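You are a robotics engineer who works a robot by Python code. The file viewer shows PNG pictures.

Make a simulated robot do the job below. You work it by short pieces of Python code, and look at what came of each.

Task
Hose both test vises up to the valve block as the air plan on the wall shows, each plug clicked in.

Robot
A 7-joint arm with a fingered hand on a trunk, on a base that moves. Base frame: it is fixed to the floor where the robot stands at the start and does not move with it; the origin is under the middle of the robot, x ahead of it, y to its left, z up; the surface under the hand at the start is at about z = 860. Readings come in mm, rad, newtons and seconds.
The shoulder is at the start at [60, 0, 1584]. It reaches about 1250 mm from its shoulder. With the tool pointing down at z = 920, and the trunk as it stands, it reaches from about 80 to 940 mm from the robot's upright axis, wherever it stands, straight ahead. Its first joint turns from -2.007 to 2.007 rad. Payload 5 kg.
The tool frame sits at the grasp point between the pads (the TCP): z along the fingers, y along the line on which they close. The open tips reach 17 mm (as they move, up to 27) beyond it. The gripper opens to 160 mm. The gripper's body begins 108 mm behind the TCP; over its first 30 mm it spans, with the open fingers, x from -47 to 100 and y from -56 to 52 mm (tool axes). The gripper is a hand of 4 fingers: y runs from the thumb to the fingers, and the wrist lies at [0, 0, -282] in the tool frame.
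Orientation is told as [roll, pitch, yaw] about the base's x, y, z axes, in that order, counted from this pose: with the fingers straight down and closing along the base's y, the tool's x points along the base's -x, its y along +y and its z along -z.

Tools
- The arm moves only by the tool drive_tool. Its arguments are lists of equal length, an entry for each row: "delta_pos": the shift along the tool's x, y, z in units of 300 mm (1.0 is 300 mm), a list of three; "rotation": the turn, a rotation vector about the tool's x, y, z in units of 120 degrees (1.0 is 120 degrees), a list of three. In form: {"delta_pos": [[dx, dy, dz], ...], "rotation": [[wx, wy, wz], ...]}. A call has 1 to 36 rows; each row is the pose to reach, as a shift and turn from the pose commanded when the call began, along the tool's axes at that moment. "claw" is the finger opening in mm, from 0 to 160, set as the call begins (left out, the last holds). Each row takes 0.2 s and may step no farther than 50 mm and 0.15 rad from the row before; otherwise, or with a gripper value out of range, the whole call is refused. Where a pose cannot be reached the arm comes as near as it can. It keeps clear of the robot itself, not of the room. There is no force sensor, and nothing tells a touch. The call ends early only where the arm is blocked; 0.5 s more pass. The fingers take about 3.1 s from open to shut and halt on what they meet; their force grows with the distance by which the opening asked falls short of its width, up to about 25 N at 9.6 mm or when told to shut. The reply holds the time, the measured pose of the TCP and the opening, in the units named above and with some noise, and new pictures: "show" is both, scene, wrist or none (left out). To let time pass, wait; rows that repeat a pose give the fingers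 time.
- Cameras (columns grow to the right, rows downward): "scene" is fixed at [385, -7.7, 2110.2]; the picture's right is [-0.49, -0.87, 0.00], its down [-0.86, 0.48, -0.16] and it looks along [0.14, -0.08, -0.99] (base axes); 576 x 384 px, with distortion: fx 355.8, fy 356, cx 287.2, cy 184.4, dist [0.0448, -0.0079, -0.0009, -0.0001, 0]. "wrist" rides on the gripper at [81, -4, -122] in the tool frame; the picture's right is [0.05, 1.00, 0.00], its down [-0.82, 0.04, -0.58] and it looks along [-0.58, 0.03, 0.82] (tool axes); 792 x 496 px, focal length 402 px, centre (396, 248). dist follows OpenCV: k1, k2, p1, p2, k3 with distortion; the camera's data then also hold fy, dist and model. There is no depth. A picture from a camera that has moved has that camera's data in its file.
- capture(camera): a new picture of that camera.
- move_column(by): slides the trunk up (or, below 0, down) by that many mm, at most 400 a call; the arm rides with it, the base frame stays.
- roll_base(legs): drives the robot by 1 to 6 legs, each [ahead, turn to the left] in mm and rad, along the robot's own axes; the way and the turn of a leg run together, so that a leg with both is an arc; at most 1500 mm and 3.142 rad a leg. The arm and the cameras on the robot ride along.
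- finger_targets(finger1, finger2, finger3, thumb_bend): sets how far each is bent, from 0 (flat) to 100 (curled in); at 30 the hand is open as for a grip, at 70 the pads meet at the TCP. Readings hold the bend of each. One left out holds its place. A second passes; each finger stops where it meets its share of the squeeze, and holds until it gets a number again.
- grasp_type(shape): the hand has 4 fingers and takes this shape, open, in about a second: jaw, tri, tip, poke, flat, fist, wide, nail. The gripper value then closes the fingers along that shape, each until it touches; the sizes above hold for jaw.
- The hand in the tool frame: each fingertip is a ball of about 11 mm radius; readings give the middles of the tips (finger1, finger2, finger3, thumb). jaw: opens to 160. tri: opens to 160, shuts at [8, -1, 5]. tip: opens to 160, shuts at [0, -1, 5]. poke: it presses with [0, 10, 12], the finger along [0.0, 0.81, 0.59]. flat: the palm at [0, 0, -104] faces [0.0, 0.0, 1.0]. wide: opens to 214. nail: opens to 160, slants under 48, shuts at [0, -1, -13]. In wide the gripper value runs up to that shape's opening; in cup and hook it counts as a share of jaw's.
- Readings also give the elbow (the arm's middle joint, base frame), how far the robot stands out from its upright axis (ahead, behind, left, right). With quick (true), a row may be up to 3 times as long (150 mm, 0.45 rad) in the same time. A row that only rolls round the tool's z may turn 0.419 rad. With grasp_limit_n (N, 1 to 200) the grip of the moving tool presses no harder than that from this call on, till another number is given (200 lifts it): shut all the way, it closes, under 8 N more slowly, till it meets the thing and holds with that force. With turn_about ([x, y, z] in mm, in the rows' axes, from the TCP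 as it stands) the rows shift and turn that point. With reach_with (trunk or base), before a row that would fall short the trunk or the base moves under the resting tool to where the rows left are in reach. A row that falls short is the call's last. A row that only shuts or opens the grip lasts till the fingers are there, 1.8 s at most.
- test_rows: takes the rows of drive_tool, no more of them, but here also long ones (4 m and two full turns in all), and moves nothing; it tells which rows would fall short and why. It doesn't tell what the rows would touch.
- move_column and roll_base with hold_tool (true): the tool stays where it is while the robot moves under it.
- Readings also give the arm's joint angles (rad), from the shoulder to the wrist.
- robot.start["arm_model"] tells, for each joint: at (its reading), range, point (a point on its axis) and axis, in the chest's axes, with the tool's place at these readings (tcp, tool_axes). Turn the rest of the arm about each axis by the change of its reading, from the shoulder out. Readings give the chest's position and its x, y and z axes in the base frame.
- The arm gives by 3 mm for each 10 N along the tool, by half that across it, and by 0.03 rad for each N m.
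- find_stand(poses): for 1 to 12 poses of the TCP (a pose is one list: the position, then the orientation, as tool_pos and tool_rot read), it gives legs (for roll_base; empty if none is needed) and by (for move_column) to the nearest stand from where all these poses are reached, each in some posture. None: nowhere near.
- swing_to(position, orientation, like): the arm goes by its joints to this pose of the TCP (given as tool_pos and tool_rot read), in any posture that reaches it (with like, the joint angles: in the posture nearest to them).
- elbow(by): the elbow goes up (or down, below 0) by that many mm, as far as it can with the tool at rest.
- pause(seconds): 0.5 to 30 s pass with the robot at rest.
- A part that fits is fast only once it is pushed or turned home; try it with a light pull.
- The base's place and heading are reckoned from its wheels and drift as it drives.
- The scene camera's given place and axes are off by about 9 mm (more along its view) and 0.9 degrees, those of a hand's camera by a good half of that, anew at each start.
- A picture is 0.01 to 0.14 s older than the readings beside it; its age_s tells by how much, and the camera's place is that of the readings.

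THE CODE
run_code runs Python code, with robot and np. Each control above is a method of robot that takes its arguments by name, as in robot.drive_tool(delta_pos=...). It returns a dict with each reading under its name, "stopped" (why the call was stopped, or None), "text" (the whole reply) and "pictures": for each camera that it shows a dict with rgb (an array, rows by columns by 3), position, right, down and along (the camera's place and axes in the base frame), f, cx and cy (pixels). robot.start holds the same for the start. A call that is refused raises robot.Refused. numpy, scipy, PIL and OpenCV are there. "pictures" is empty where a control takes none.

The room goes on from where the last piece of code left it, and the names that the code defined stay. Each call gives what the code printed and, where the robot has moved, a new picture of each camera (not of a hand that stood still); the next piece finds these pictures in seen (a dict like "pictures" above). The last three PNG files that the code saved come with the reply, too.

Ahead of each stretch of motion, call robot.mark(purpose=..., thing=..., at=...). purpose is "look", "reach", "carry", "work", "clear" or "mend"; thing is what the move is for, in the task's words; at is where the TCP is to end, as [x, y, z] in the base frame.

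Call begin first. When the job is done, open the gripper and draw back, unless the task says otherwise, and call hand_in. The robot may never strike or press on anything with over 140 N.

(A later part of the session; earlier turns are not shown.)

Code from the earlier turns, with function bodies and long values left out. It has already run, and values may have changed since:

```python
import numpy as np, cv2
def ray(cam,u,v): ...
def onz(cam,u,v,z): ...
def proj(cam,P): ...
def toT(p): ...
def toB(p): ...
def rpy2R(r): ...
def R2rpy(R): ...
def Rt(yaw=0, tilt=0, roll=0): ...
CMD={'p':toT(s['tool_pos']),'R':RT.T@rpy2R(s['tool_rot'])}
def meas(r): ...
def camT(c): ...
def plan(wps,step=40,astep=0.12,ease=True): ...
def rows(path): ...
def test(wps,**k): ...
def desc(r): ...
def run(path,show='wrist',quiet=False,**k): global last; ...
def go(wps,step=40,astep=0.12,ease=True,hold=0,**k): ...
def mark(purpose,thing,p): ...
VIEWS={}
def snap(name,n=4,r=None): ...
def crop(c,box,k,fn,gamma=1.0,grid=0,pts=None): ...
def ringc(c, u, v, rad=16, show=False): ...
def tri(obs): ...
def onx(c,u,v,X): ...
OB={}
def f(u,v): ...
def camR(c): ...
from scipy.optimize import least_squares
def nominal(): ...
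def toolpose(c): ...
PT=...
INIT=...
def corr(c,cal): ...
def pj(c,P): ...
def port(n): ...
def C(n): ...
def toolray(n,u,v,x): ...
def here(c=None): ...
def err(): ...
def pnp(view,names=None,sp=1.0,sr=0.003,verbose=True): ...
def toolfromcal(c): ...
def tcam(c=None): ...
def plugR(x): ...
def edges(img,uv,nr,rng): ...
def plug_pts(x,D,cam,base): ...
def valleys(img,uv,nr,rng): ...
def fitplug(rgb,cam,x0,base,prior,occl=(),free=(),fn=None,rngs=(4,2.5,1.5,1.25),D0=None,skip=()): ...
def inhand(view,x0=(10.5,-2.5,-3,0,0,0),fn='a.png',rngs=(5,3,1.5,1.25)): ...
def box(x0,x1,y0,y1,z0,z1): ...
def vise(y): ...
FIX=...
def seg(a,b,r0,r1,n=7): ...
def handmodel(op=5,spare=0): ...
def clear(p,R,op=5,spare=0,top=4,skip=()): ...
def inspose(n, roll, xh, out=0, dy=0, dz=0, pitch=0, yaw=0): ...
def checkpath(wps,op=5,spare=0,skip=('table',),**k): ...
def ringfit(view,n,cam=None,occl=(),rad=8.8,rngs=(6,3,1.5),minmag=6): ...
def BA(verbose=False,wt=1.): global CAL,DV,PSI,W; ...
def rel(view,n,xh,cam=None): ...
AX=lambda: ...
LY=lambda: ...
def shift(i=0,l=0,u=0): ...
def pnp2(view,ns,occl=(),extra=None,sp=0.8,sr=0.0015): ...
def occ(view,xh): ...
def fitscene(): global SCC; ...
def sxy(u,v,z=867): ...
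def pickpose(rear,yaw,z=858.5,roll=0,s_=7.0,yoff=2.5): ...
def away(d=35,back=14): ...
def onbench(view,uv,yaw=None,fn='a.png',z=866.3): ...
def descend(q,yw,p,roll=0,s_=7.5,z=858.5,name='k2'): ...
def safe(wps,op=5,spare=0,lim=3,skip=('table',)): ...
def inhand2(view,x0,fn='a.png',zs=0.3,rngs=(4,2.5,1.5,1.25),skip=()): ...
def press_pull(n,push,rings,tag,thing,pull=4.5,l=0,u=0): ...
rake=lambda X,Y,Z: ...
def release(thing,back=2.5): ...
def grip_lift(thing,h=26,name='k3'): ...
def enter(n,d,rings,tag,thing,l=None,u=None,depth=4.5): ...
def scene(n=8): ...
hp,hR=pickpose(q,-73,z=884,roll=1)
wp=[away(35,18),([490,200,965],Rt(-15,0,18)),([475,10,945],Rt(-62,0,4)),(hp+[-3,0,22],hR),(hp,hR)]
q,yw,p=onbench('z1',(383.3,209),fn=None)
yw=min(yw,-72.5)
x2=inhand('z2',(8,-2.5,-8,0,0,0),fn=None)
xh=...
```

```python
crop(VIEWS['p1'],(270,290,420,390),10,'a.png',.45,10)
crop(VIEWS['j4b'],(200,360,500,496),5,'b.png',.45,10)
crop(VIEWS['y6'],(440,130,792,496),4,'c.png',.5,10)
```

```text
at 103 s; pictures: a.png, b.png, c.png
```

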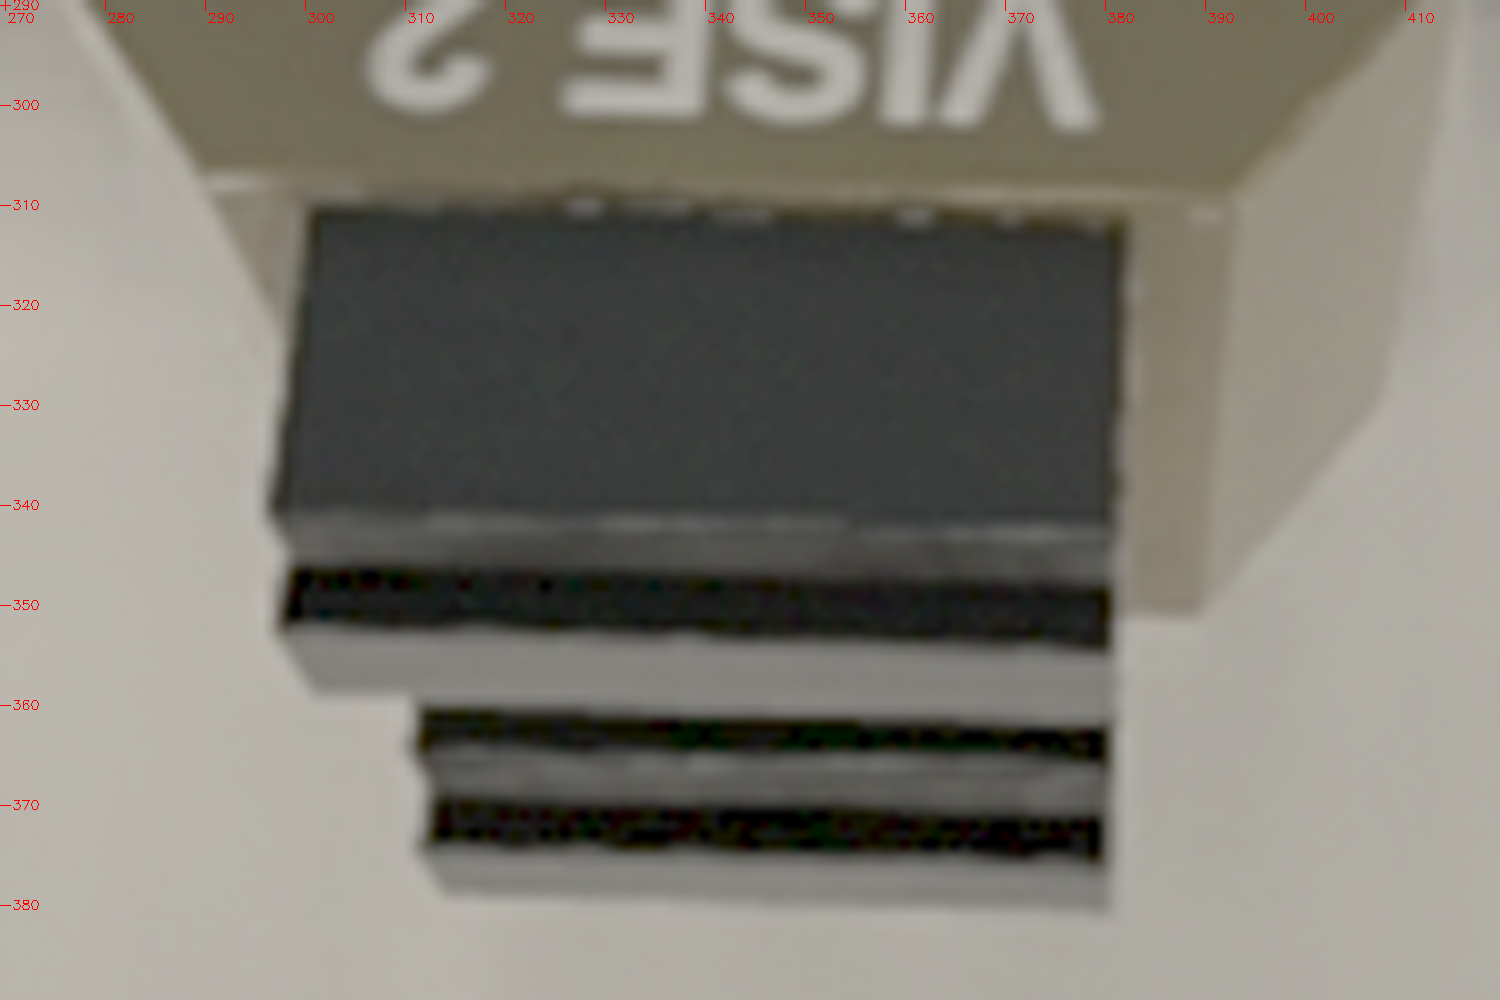

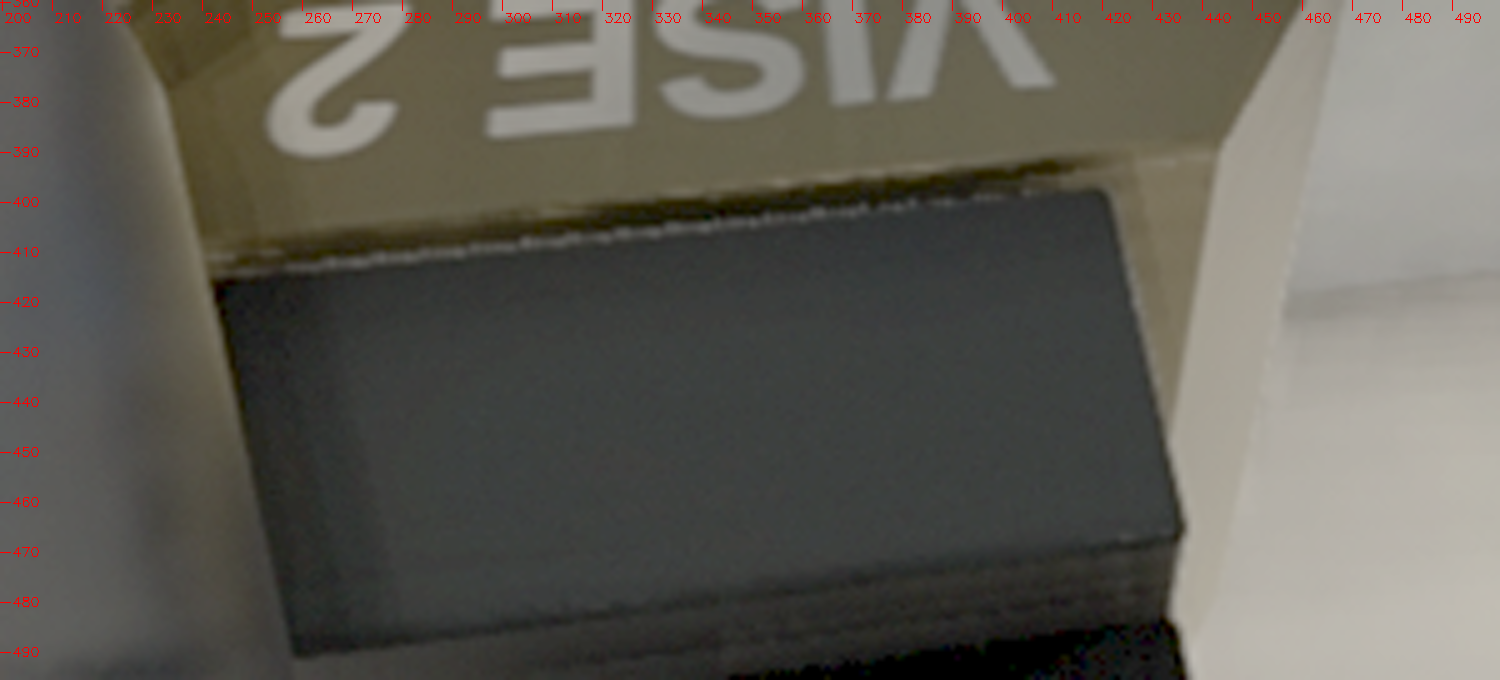

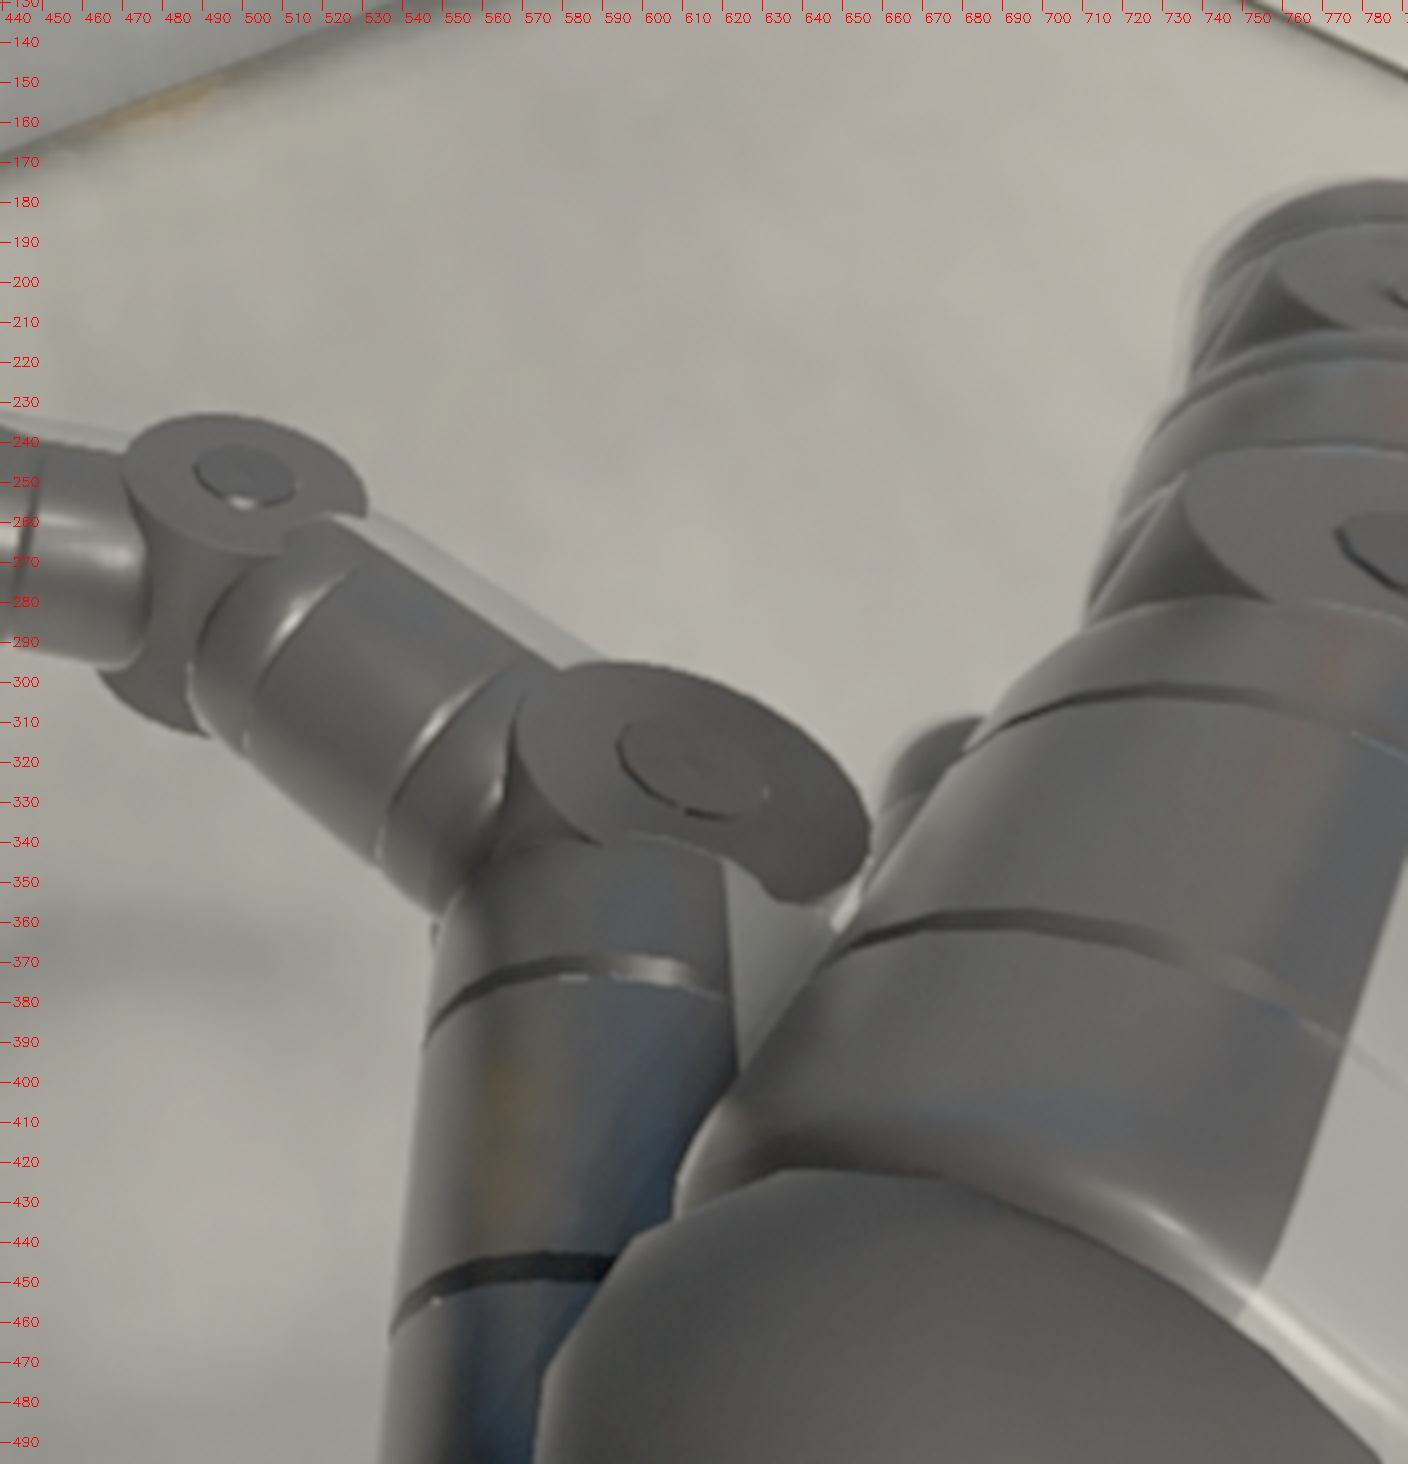

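```python
cj=C('j4b'); c1=C('p1')
for n,a,b in [('ftop',(381,343),(436,467)),('ledge',(380.5,348),(433,483.5)),('fbot',(382,311.5),(420,397)),('body',(392.5,309),(443.5,389)),('ftopR',(296.5,340.7),(257,491))]:
    X,e=tri([(c1,a),(cj,b)]); print(n,X.round(1),e)
print(onx(c1,380.5,354.5,629.5))
tc=tcam()
def tr(u,v,x):
    o,d=ray(tc,u,v); return (o+d*(x-o[0])/d[0]).round(1)
for h in(10.5,12):
    print('f2 DIP',tr(500.5,248,h),'PIP',tr(613,320,h+1),'| f1 flat PIP',tr(795,266,30+h+1),'DIP',tr(803,203,30+h),'| droop PIP',tr(733,248,30+h+1),'DIP',tr(700,181,30+h),'| jaw open PIP',tr(727,245,30+h+1),'DIP',tr(680,177,30+h))
    print('thumb DIP',tr(272,241,h+2),'knuckle',tr(144,305,h+4),tr(83,330,h+4))
print('f2 prox edges',[tr(*uv,0) for uv in[(545.5,390),(537,460),(534,495)]],'f1 inner edge',[tr(*uv,30) for uv in[(711,283),(680,317),(648,366),(622,404),(608,432)]])
```

```text
ftop [617.2 144.6 979.9] [[-0.0, -0.0], [0.1, 0.1]]
ledge [623.6 144.3 981.2] [[-0.2, -0.3], [0.6, 0.6]]
fbot [616.6 144.4 958.9] [[-0.1, -0.1], [0.3, 0.2]]
body [614.8 151.6 957.8] [[0.3, 0.3], [-0.8, -0.6]]
ftopR [613.9  95.8 981.5] [[6.2, 0.7], [-16.6, -0.1]]
[629.5        144.67249485 983.97351879]
f2 DIP [ 10.5  37.  -16.8] PIP [ 11.5  60.8 -51.1] | f1 flat PIP [ 41.5  82.9 -63.9] DIP [ 40.5 112.2 -32.5] | droop PIP [ 41.5  73.7 -57.9] DIP [ 40.5  90.3 -20.9] | jaw open PIP [ 41.5  73.1 -56.8] DIP [ 40.5  85.5 -18.7]
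thumb DIP [ 12.5 -40.2 -20.7] knuckle [ 14.5 -64.3 -54.2] [ 14.5 -74.  -63.2]
f2 DIP [ 12.   36.3 -19. ] PIP [ 13.   59.6 -52.6] | f1 flat PIP [ 43.   80.2 -65.9] DIP [ 42.  108.7 -35.5] | droop PIP [ 43.   71.3 -60.2] DIP [ 42.   87.4 -24.3] | jaw open PIP [ 43.   70.7 -59.1] DIP [ 42.   82.8 -22.1]
thumb DIP [ 14.  -39.5 -22.8] knuckle [ 16.  -63.1 -55.7] [ 16.  -72.6 -64.5]
f2 prox edges [array([  0. ,  40.3, -66. ]), array([  0. ,  32.7, -84.3]), array([ -0. ,  29.9, -91.6])] f1 inner edge [array([ 30. ,  75.8, -56.2]), array([ 30. ,  61. , -68.3]), array([ 30. ,  46.8, -81.7]), array([ 30. ,  38. , -89.9]), array([ 30. ,  33.3, -95. ])]
at 103 s; pictures: none, as the robot has not moved
```

```python
for v,y in(('V2',117.7),('V1',602.6)):
    FIX[v+'jaw']=box(614.7,712,y-27,y+27,860,980.5); FIX[v+'jaw2']=box(621,712,y-27,y+27,860,985); FIX[v+'b3']=box(613.8,715,y-34,y+34,860,958)
def handmodel(op=5,spare=0):
    h=op/2-2; S={}
    S['thumb']=seg((0,-42,-125),(0,-64-.4*h,-55),17,16)+seg((0,-64-.4*h,-55),(0,-40-.9*h,-22),15,13.5)+seg((0,-40-.9*h,-22),(0,-16.3-h,-13.2),13.5,13)
    S['f2']=seg((0,40,-109),(0,60+.3*h,-52),13.5,13)+seg((0,60+.3*h,-52),(0,36.5+.9*h,-18),12.5,12)+seg((0,36.5+.9*h,-18),(0,11.8+h,-11),11.5,11)
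    for n,x in(('f1',30),('f3',-30)):
        S[n]=seg((x,40,-109),(x,81,-65),14,13,9)+seg((x,81,-65),(x,124,-15),13,11.5,9) if spare==0 else seg((x,40,-109),(x,72,-59),14,13)+seg((x,72,-59),(x,88,-22),13,12)+seg((x,88,-22),(x,95,4),12,11,4)
    S['palm']=[(np.array([x,y,z]),12) for x in np.linspace(-37,37,5) for y in np.linspace(-45,42,7) for z in(-117,-135,-155)]
    S['cam']=[(np.array([x,y,z]),12) for x in(72,92) for y in(-18,12) for z in(-120,-142)]
    S['wrist']=seg((0,0,-190),(0,0,-300),48,58)
    return S
def addplug(n):
    y=W[PT[n][1]]; FIX['plug'+n]=box(585,614,y-7.5,y+7.5,896.5,911.5); FIX['hose'+n]=box(535,585,y-5,y+5,895,909)
for n in('2A','2B','V2A'): addplug(n)
for ro in(35,40,44): print(ro,clear(*inspose('V2B',ro,xh),top=6))
xg=xh.copy(); xg[4]=-2.2; xg[5]=0.3
pp,RR=inspose('V2B',40,xg,out=19)
wp0=[([492,5,915],Rt(-55,0,10))]
wp=[([505,70,918],Rt(-15,0,32)),([545,95,906],Rt(0,0,40)),(pp,RR)]
if safe(wp0,spare=1) and safe(wp0+wp):
    mark('carry','yellow hose plug to vise 2 port B',pp)
    r=go(wp0,step=28,claw=0,grasp_limit_n=25,show=None); print(r['fingertips'])
    r=robot.finger_targets(finger1=0,finger3=0); last=r; print(r['fingertips'])
    r=go(wp,step=28,astep=0.12); print(r['fingertips'],r['bend']); c=snap('z4'); xh=inhand2('z4',xg)
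    cam=pnp2('z4',['V2B'],occ('z4',xh)); d,a=rel('z4','V2B',xh,cam); crop(c,(200,170,620,450),4,'b.png',.6,10)
    print({n:pj(cam,port(n)).round(1) for n in ['vbsFR','vpFR0','v2pFR0','v2pFL0','v2sFL','v2sFR']})
```

```text
35 [(-0.8, 'f3', 'V2jaw2'), (3.4, 'f3', 'V2jaw'), (3.6, 'f2', 'V2jaw'), (4.5, 'f2', 'V2b3'), (6.0, 'f2', 'V2b2'), (6.0, 'thumb', 'V2body')]
40 [(1.9, 'f3', 'V2jaw2'), (3.6, 'f2', 'V2jaw'), (4.7, 'f2', 'V2b3'), (6.0, 'f2', 'V2b2'), (6.0, 'thumb', 'V2body'), (6.3, 'thumb', 'V2b2')]
44 [(3.7, 'f2', 'V2jaw'), (4.4, 'f3', 'V2jaw2'), (4.8, 'f2', 'V2b3'), (6.0, 'f2', 'V2b2'), (6.0, 'thumb', 'V2body'), (6.3, 'thumb', 'V2b2')]
clearance [(19.0, ('f1', 'V2plate')), (33.1, ('f1', 'V2body')), (35.2, ('f3', 'V2body')), (37.7, ('f1', 'V2b2'))] every row is in reach
clearance [(7.1, ('f1', 'V2body')), (7.3, ('f3', 'V2jaw2')), (8.0, ('f3', 'V2jaw')), (8.7, ('f3', 'V2b3'))] every row is in reach
t 104.8 pos [492.9   5.3 916.6] err [0.9 0.3 1.6] rot err [-0.05 -0.13 -0.08] open 2.5 stopped None q [0.932, 1.424, 0.339, 2.089, 0.394, -0.483, -1.447]
[[30.6, 98.0, 2.6], [0.3, 12.5, -10.5], [-29.6, 98.2, 2.9], [0.2, -15.9, -13.9]]
[[30.2, 126.7, -16.5], [0.3, 12.5, -10.5], [-29.6, 125.5, -16.1], [0.2, -15.9, -13.9]]
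t 108.7 pos [577.6  98.3 904.3] err [-1.4  0.9  1.3] rot err [ 0.03  0.07 -0.05] open 129.8 stopped None q [1.173, 1.656, 0.607, 1.658, -0.304, 0.347, -1.929]
[[30.2, 126.7, -16.5], [0.3, 12.5, -10.5], [-29.6, 125.5, -16.1], [0.2, -15.9, -13.9]] [0.0, 74.0, 0.0, 87.0]
z4 rear [ 7.59 -0.24 -2.01] roll,pitch,yaw [-5.3 -3.1 -0.3] tip [-32.06  -0.42  -4.13]
  ring V2B [385.3 315. ] [ 1.26 -2.65  8.78] 40 0.02
  pnp [ 0.61  1.75 -0.18] [-0.05  0.02 -0.  ] {'V2B': [0.05, 0.1]}
z4 tool [577.81  96.05 905.35] tool-cmd [-1.12 -1.36  2.31] nose rel. port (in,left,up) [-6.95 -1.19  3.  ] axis yaw,up deg [-0.9  0.3]
{'vbsFR': array([536.6, 194.1]), 'vpFR0': array([517.4, 178.9]), 'v2pFR0': array([245.3, 276.9]), 'v2pFL0': array([450.2, 199.4]), 'v2sFL': array([452.9, 224.5]), 'v2sFR': array([281.3, 298.6])}
at 109 s; pictures: scene, wrist, a.png, b.png
```

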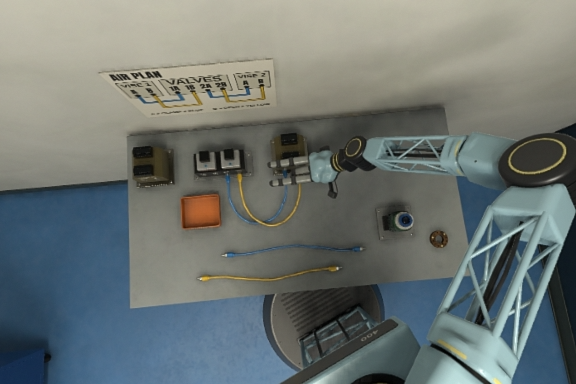

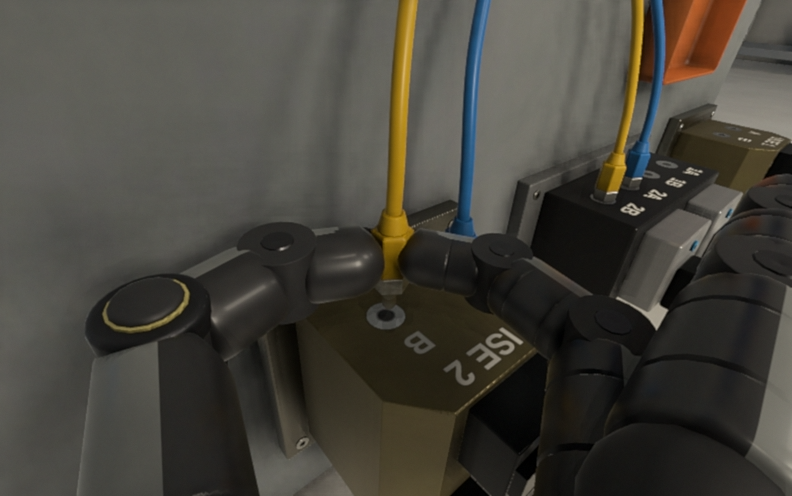

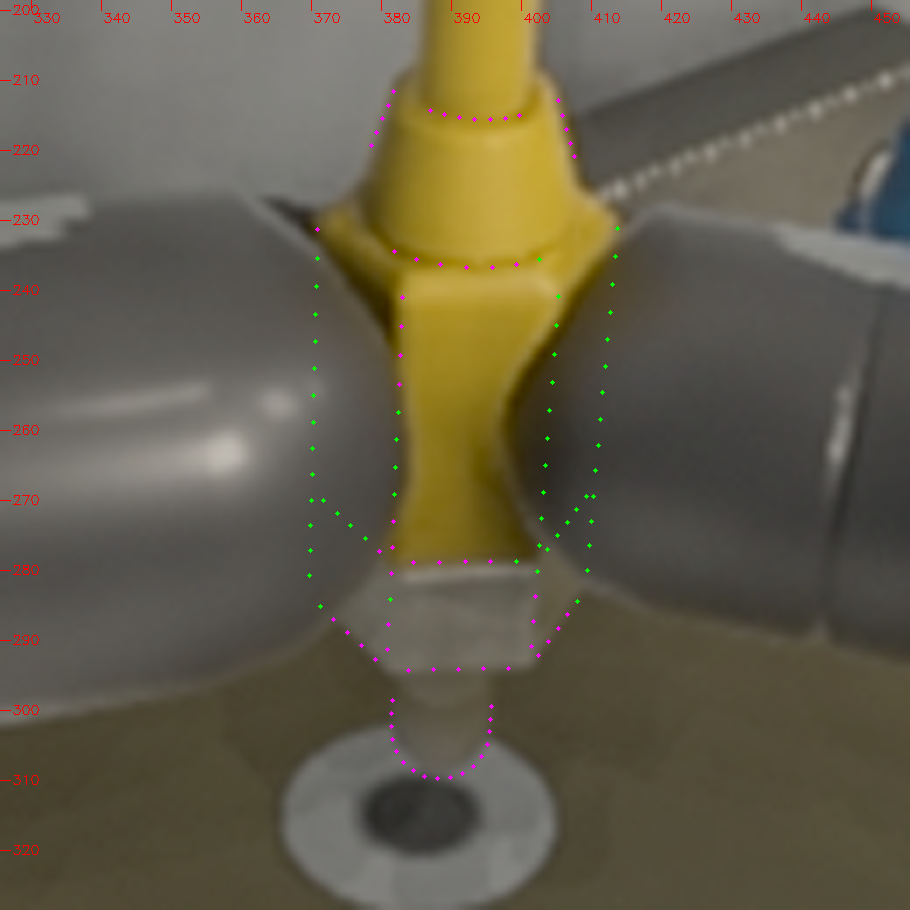

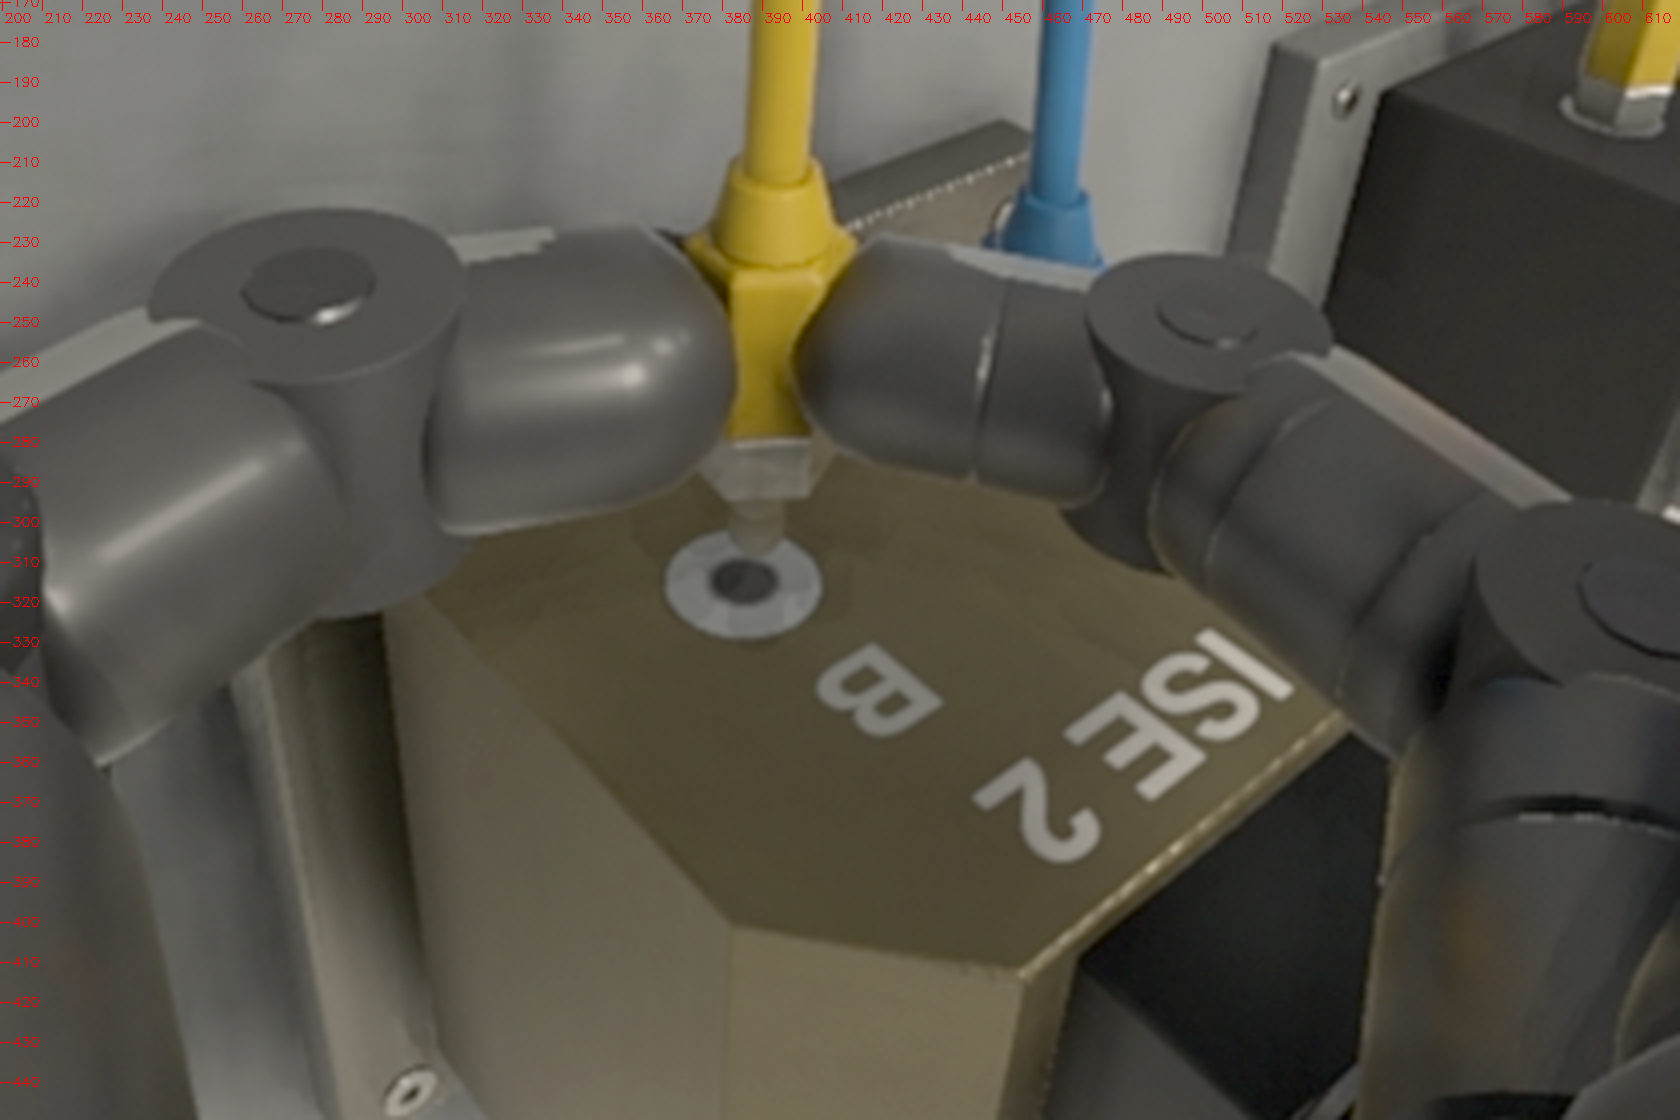

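```python
PT.update(v2shR=('x2','v2yR','v2zs'),v2shL=('x2','v2yL','v2zs'),v2tR=('x2','v2tyR','v2zt'),v2tL=('x2','v2tyL','v2zt')); INIT.update(v2yR=67.6,v2yL=167.7,v2zs=938,v2tyR=83.5,v2tyL=151.5,v2zt=958)
OB.update({('v2shR','p1'):(270.3,278.7),('v2shL','p1'):(416.3,283.7),('v2tR','p1'):(289.3,307.7),('v2tL','p1'):(392.7,309.3),('v2shL','j1'):(461.7,375),('v2tL','j1'):(433,428.5),('vbsFR','j1'):(599,258.5),('vpFR0','j1'):(577,232.5),('v2pFR0','j1'):(188,243.3),('v2pFL0','j1'):(451.5,231),
('v2shR','z4'):(382.5,400.7),('v2tR','z4'):(454.3,413),('vbsFR','z4'):(536.2,194.2),('vpFR0','z4'):(518.7,180),('v2pFL0','z4'):(450,199),('vbFRb','z4'):(545.5,192.3)})
OB[('V2A','j1')]=ringfit('j1','V2A',occl=occ('j1',xh))[0]; OB[('V2B','j1')]=np.array([274.7,325.1]); OB[('V2B','z4')]=ringfit('z4','V2B',occl=occ('z4',xh))[0]
for n in('1A','1B'): print(n,ringfit('z4',n,cam=cam))
OB[('1A','z4')]=ringfit('z4','1A',cam=cam)[0]
for n in('2B','1A'): OB[(n,'y7')]=ringfit('y7',n,occl=occ('y7',xh))[0]
BA(True)
d,a=rel('z4','V2B',xh)
xf=inhand('z4',xh,fn=None); rel('z4','V2B',xf)
```

```text
1A (array([666.45391191, 163.89128801]), array([-1.43660013,  1.46774829,  8.92287633]), 48, 0.1283199057298603)
1B (array([646.7419154 , 173.43934321]), array([-1.18003486,  0.30566546,  9.48161765]), 38, 0.09535066008097727)
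cal [  1.35  -1.37 -11.2 ] [-0.15 -0.09  0.49] sd [0.39 0.48 0.65] [0.08 0.08 0.1 ] psi 0.43 cost 40.6
{'z0': (860.0, 0.7), 'vxp': (613.3, 0.5), 'y2B': (298.6, 0.5), 'y2A': (338.8, 0.5), 'y1B': (379.0, 0.6), 'y1A': (419.2, 0.7), 'zp': (904.1, 0.6), 'zp2': (904.1, 0.6), 'x2': (613.2, 0.6), 'yV2A': (139.8, 0.5), 'yV2B': (95.7, 0.6), 'x1': (613.4, 0.6), 'yV1A': (622.3, 1.5), 'yV1B': (578.2, 1.4)}
{('vpFR1', 'g1b'): [1.3, 1.8], ('vbFRt', 'g1b'): [-2.1, -1.0], ('v1pFL0', 'g5'): [0.8, -1.3], ('v2tL', 'j1'): [-0.2, -1.3]}
z4 tool [576.56  96.63 904.81] tool-cmd [-2.37 -0.79  1.77] nose rel. port (in,left,up) [-6.29 -0.88  2.48] axis yaw,up deg [-0.6  0.2]
z4 rear [ 7.54  0.13 -2.01] roll,pitch,yaw [-5.8 -3.  -0.6] sd [0.69 0.09 0.96 1.24 0.64 0.2 ] tip [-32.11  -0.29  -4.05]
z4 tool [576.56  96.63 904.81] tool-cmd [-2.37 -0.79  1.77] nose rel. port (in,left,up) [-6.24 -0.73  2.5 ] axis yaw,up deg [-0.8 -0.1]
at 109 s; pictures: none, as the robot has not moved
```

```python
xh=xf
mark('work','yellow hose plug into vise 2 port B',shift(19.6,.5,-2.2))
r=go([(shift(4,0.5,-2.2),CMD['R'])],step=3); c=snap('z5')
cam=pnp2('z5',['V2B','1A'],occ('z5',xh)); d,a=rel('z5','V2B',xh,cam); crop(c,(310,200,470,340),6,'a.png',.6,10)
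```

```text
t 109.7 pos [582.4  98.1 902.8] err [-0.5  0.1  2. ] rot err [-0.14  0.12  0.07] open 129.8 stopped None q [1.169, 1.663, 0.611, 1.644, -0.304, 0.353, -1.927]
  ring V2B [388.9 311.3] [ 0.37 -0.17  8.59] 39 0.02
  ring 1A [672.2 159.8] [-0.19 -0.72  8.94] 48 0.16
  pnp [-0.16  0.21 -0.04] [-0.01 -0.01  0.  ] {'V2B': [-0.01, 0.02]}
z5 tool [581.88  97.79 901.17] tool-cmd [-1.04 -0.15  0.33] nose rel. port (in,left,up) [-0.91  0.39 -1.1 ] axis yaw,up deg [-0.8 -0. ]
at 110 s; pictures: scene, wrist, a.png
```

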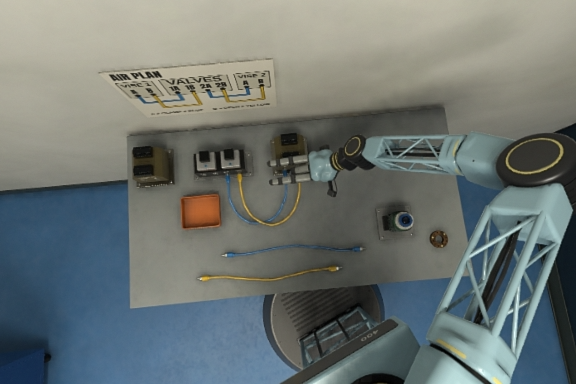

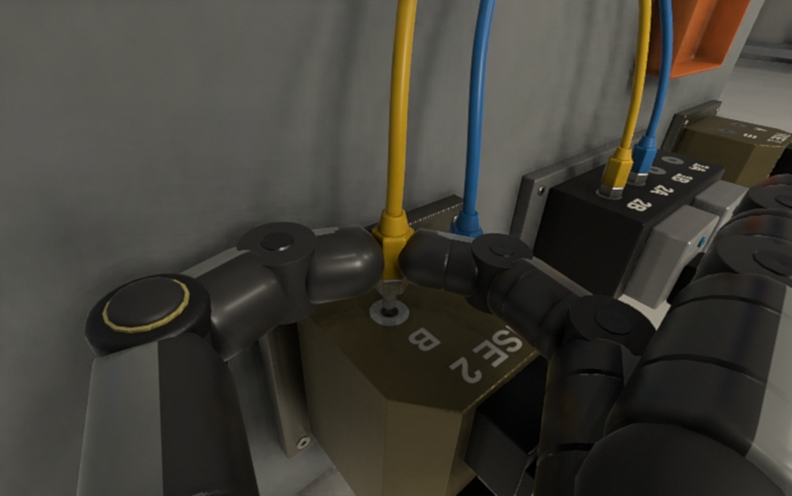

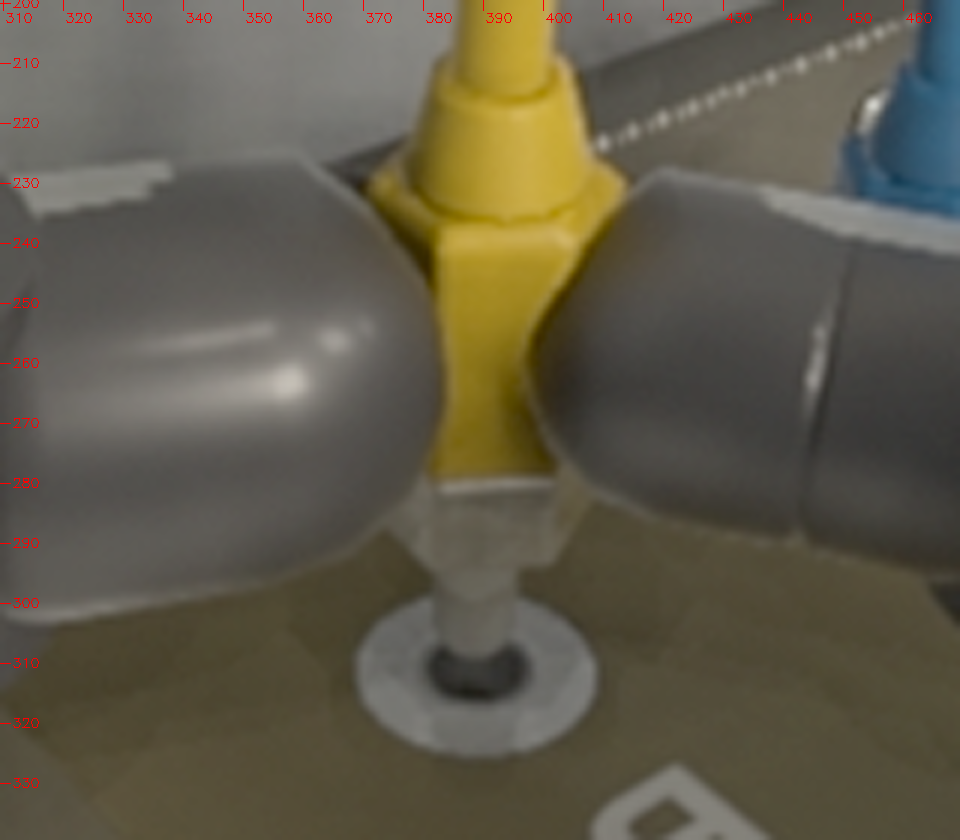

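```python
for (n,v) in OB:
    if n[0] in '12V' and v in('p1','p2','i1','j1','z4','y7','n1','g8'):
        uv,z,k,e=ringfit(v,n,cam=corr(C(v),DV[v]),occl=occ(v,xh) if v in('j1','z4','y7') else ()); print(n,v,round(z[2],2),k,end='; ')
def pnp2(view,ns,occl=(),extra=None,sp=0.6,sr=0.0012):
    c0=C(view); pm,Rm=VIEWS[view]['meas']; pc,Rc=toolpose(VIEWS[view])
    c0=dict(c0); c0['position']=c0['position']+(pm-pc)/2; obs=[]; rs=[]
    for n in ns:
        try: uv,z,k,e=ringfit(view,n,cam=c0,occl=occl)
        except Exception as ex_: print(n,'failed'); continue
        dep=(port(n)-c0['position'])@c0['along']
        if k>=16 and e<.1:
            obs.append((n,uv,.15 if k>36 else .35))
            if k>28 and e<.04 and dep<200: rs.append((n,z[2]/dep))
        print('  ring',n,uv.round(1),z.round(2),k,round(e,2))
    for n,uv in (extra or {}).items(): obs.append((n,np.array(uv),.7))
    def res(x):
        c=corr(c0,x); return np.concatenate([x[:3]/sp,x[3:]/sr]+[(pj(c,port(n))-uv)/s_ for n,uv,s_ in obs]+[[(k*((port(n)-c['position'])@c['along'])-(RRV if n[0]=='V' else RRB))/.04] for n,k in rs])
    sol=least_squares(res,np.zeros(6),x_scale=[1,1,1,.003,.003,.003],loss='soft_l1',f_scale=2); c=corr(c0,sol.x)
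    print('  pnp',sol.x[:3].round(2),np.degrees(sol.x[3:]).round(2),{n:(pj(c,port(n))-uv).round(2).tolist() for n,uv,_ in obs}); return c
RRV,RRB=8.68,8.76
print(); cam=pnp2('z5',['V2B'],occ('z5',xh)); d,a=rel('z5','V2B',xh,cam)
print({n:pj(cam,port(n)).round(1) for n in ['vbsFR','v2shR','v2tR','1A']}); crop(VIEWS['z5'],(360,150,700,430),5,'a.png',.6,10,[pj(cam,port(n)) for n in ['vbsFR','v2shR','v2tR','1A','1B','v2pFL0']])
```

```text
V2A p1 8.65 48; V2B p1 8.67 48; V2A p2 8.67 48; 2B p2 8.8 48; 2A p2 8.79 48; 1B p2 8.84 48; 1A p2 8.85 48; 2A i1 8.74 48; 2B i1 8.72 48; V1B i1 8.59 48; V1A i1 8.58 48; 2B g8 8.71 48; 2B n1 8.65 48; V2A j1 8.6 39; V2B j1 8.6 21; V2B z4 8.64 40; 1A z4 8.95 48; 2B y7 8.72 40; 1A y7 8.81 48; 
  ring V2B [388.9 311.3] [0.14 0.94 8.56] 39 0.02
  pnp [-0.62 -0.5  -0.67] [ 0.01 -0.02  0.  ] {'V2B': [-0.01, -0.01]}
z5 tool [581.26  97.31 901.72] tool-cmd [-1.67 -0.63  0.88] nose rel. port (in,left,up) [-1.54 -0.08 -0.56] axis yaw,up deg [-0.8 -0. ]
{'vbsFR': array([542.2, 190.5]), 'v2shR': array([387.1, 398.8]), 'v2tR': array([462.1, 412.6]), '1A': array([672.7, 160.1])}
at 110 s; pictures: a.png
```

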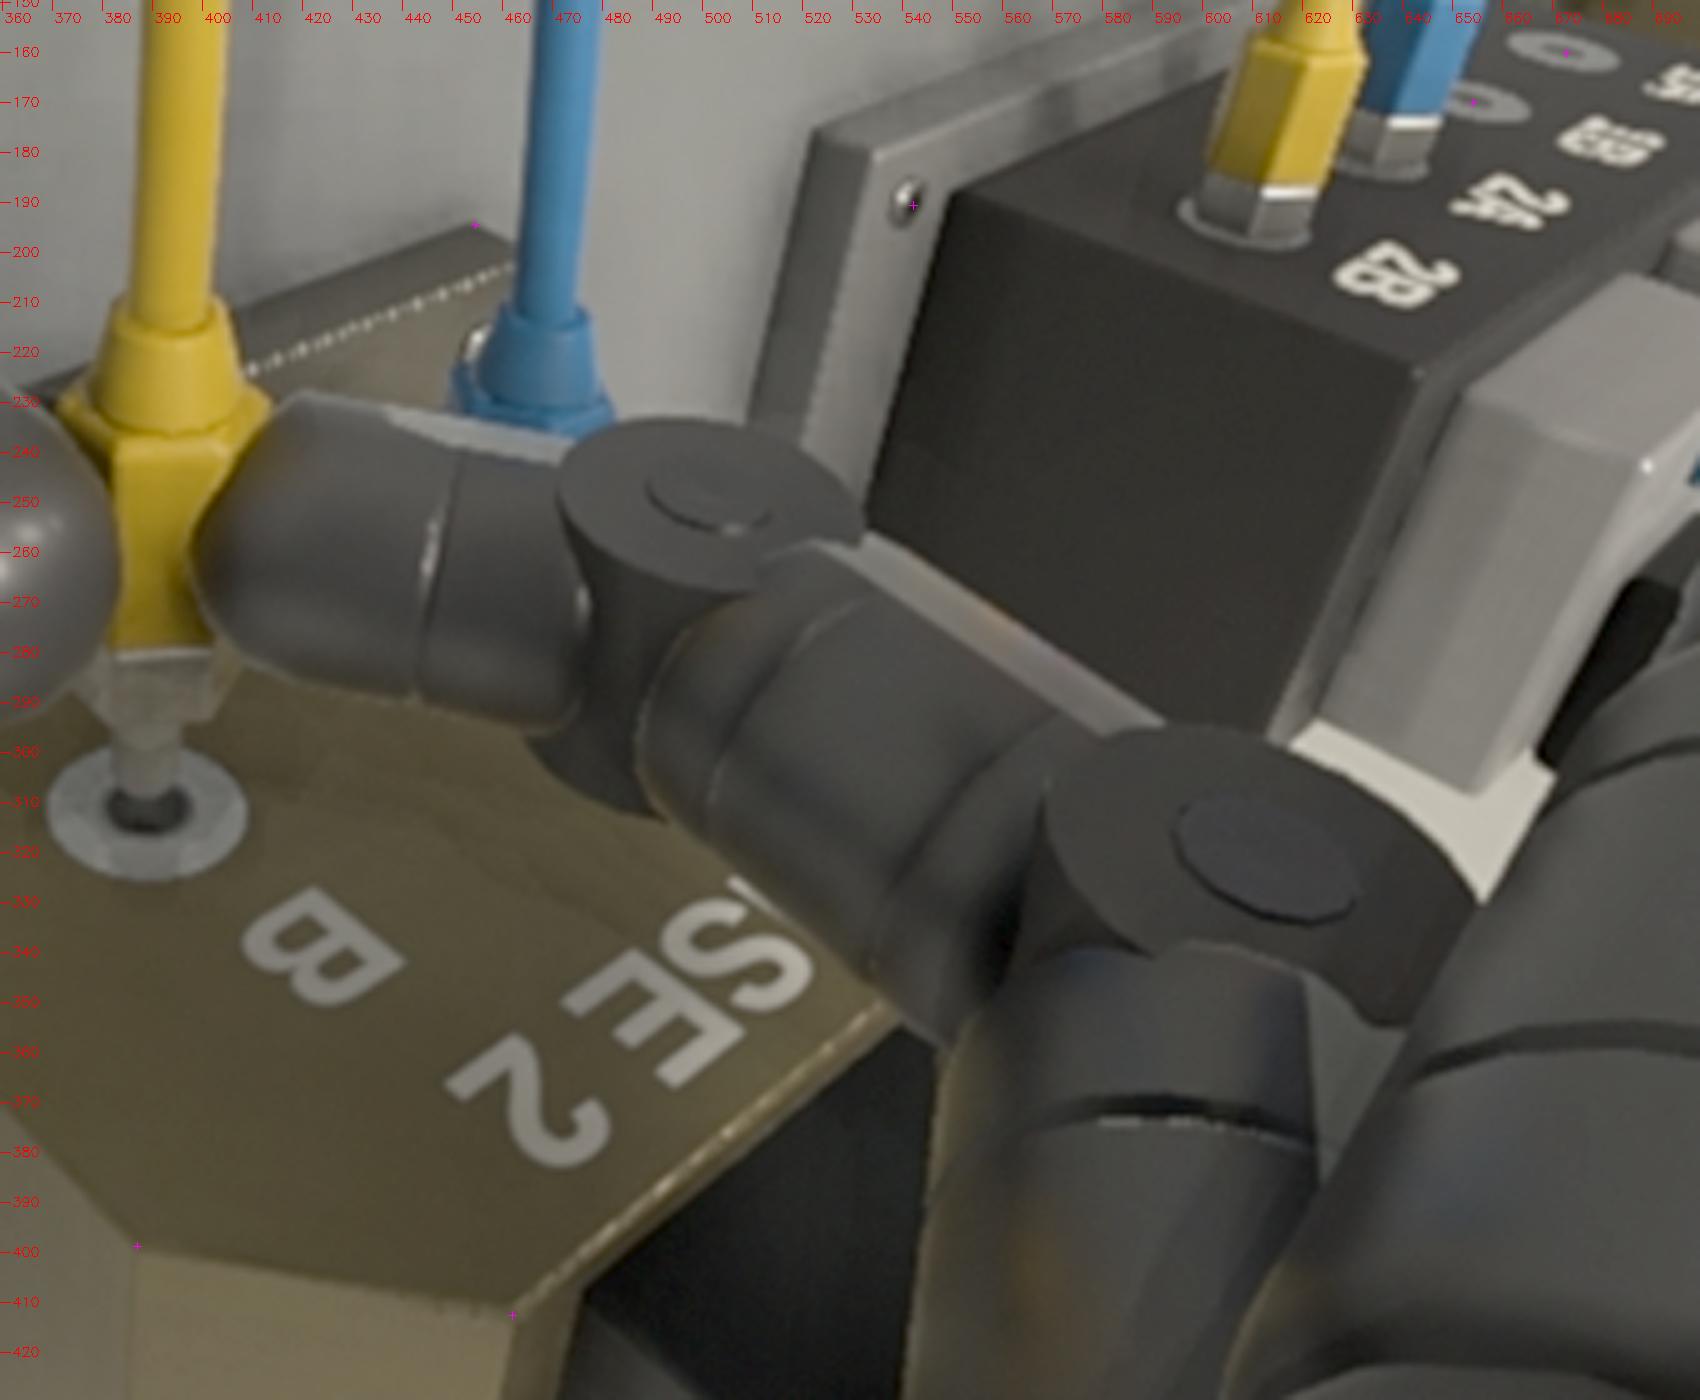

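```python
RRV,RRB=8.62,8.72
d,over=enter('V2B',d,['V2B'],'z6','yellow hose plug into vise 2 port B',l=0,u=0.2,depth=4.5)
if d[0]>2.3 and abs(d[1])<1.3 and over<3.3:
    press_pull('V2B',13-d[0]-over+7,[],'z7','yellow hose plug in vise 2 port B')
```

```text
t 110.7 pos [587.7  98.8 902.4] err [-1.3  0.8  1.4] rot err [ 0.04 -0.1  -0.05] open 129.5 stopped None q [1.162, 1.667, 0.614, 1.628, -0.304, 0.363, -1.927]
  ring V2B [389.6 301.3] [0.41 0.92 8.55] 35 0.03
  pnp [-0.77 -0.32 -0.45] [ 0.01 -0.03  0.  ] {'V2B': [-0.09, -0.05]}
z6 tool [587.26  97.51 901.41] tool-cmd [-1.7  -0.48  0.37] nose rel. port (in,left,up) [ 4.47  0.12 -0.89] axis yaw,up deg [-0.8 -0.1]
t 112.0 pos [597.6  98.3 901.2] err [-5.2  0.2  0.2] rot err [0.09 0.02 0.18] open 129.5 stopped None q [1.154, 1.672, 0.623, 1.6, -0.3, 0.387, -1.923]
  pnp [0. 0. 0.] [0. 0. 0.] {}
z7a tool [597.25  98.3  901.7 ] tool-cmd [-5.53  0.2   0.66] nose rel. port (in,left,up) [14.47  0.85 -0.62] axis yaw,up deg [-0.7 -0.1]
overtravel 5.5
t 112.9 pos [597.4  98.2 901.3] err [4.6 0.1 0.3] rot err [-0.01 -0.33 -0.16] open 129.5 stopped None q [1.159, 1.669, 0.621, 1.613, -0.304, 0.37, -1.923]
  pnp [0. 0. 0.] [0. 0. 0.] {}
z7b tool [597.31  97.61 901.01] tool-cmd [ 4.55 -0.41 -0.03] nose rel. port (in,left,up) [14.5   0.02 -1.1 ] axis yaw,up deg [-1.   0.3]
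[[30.2, 126.7, -16.5], [-0.5, 12.1, -9.7], [-29.6, 125.5, -16.1], [0.2, -15.9, -13.9]]
at 113 s; pictures: scene, wrist, a.png, b.png
```

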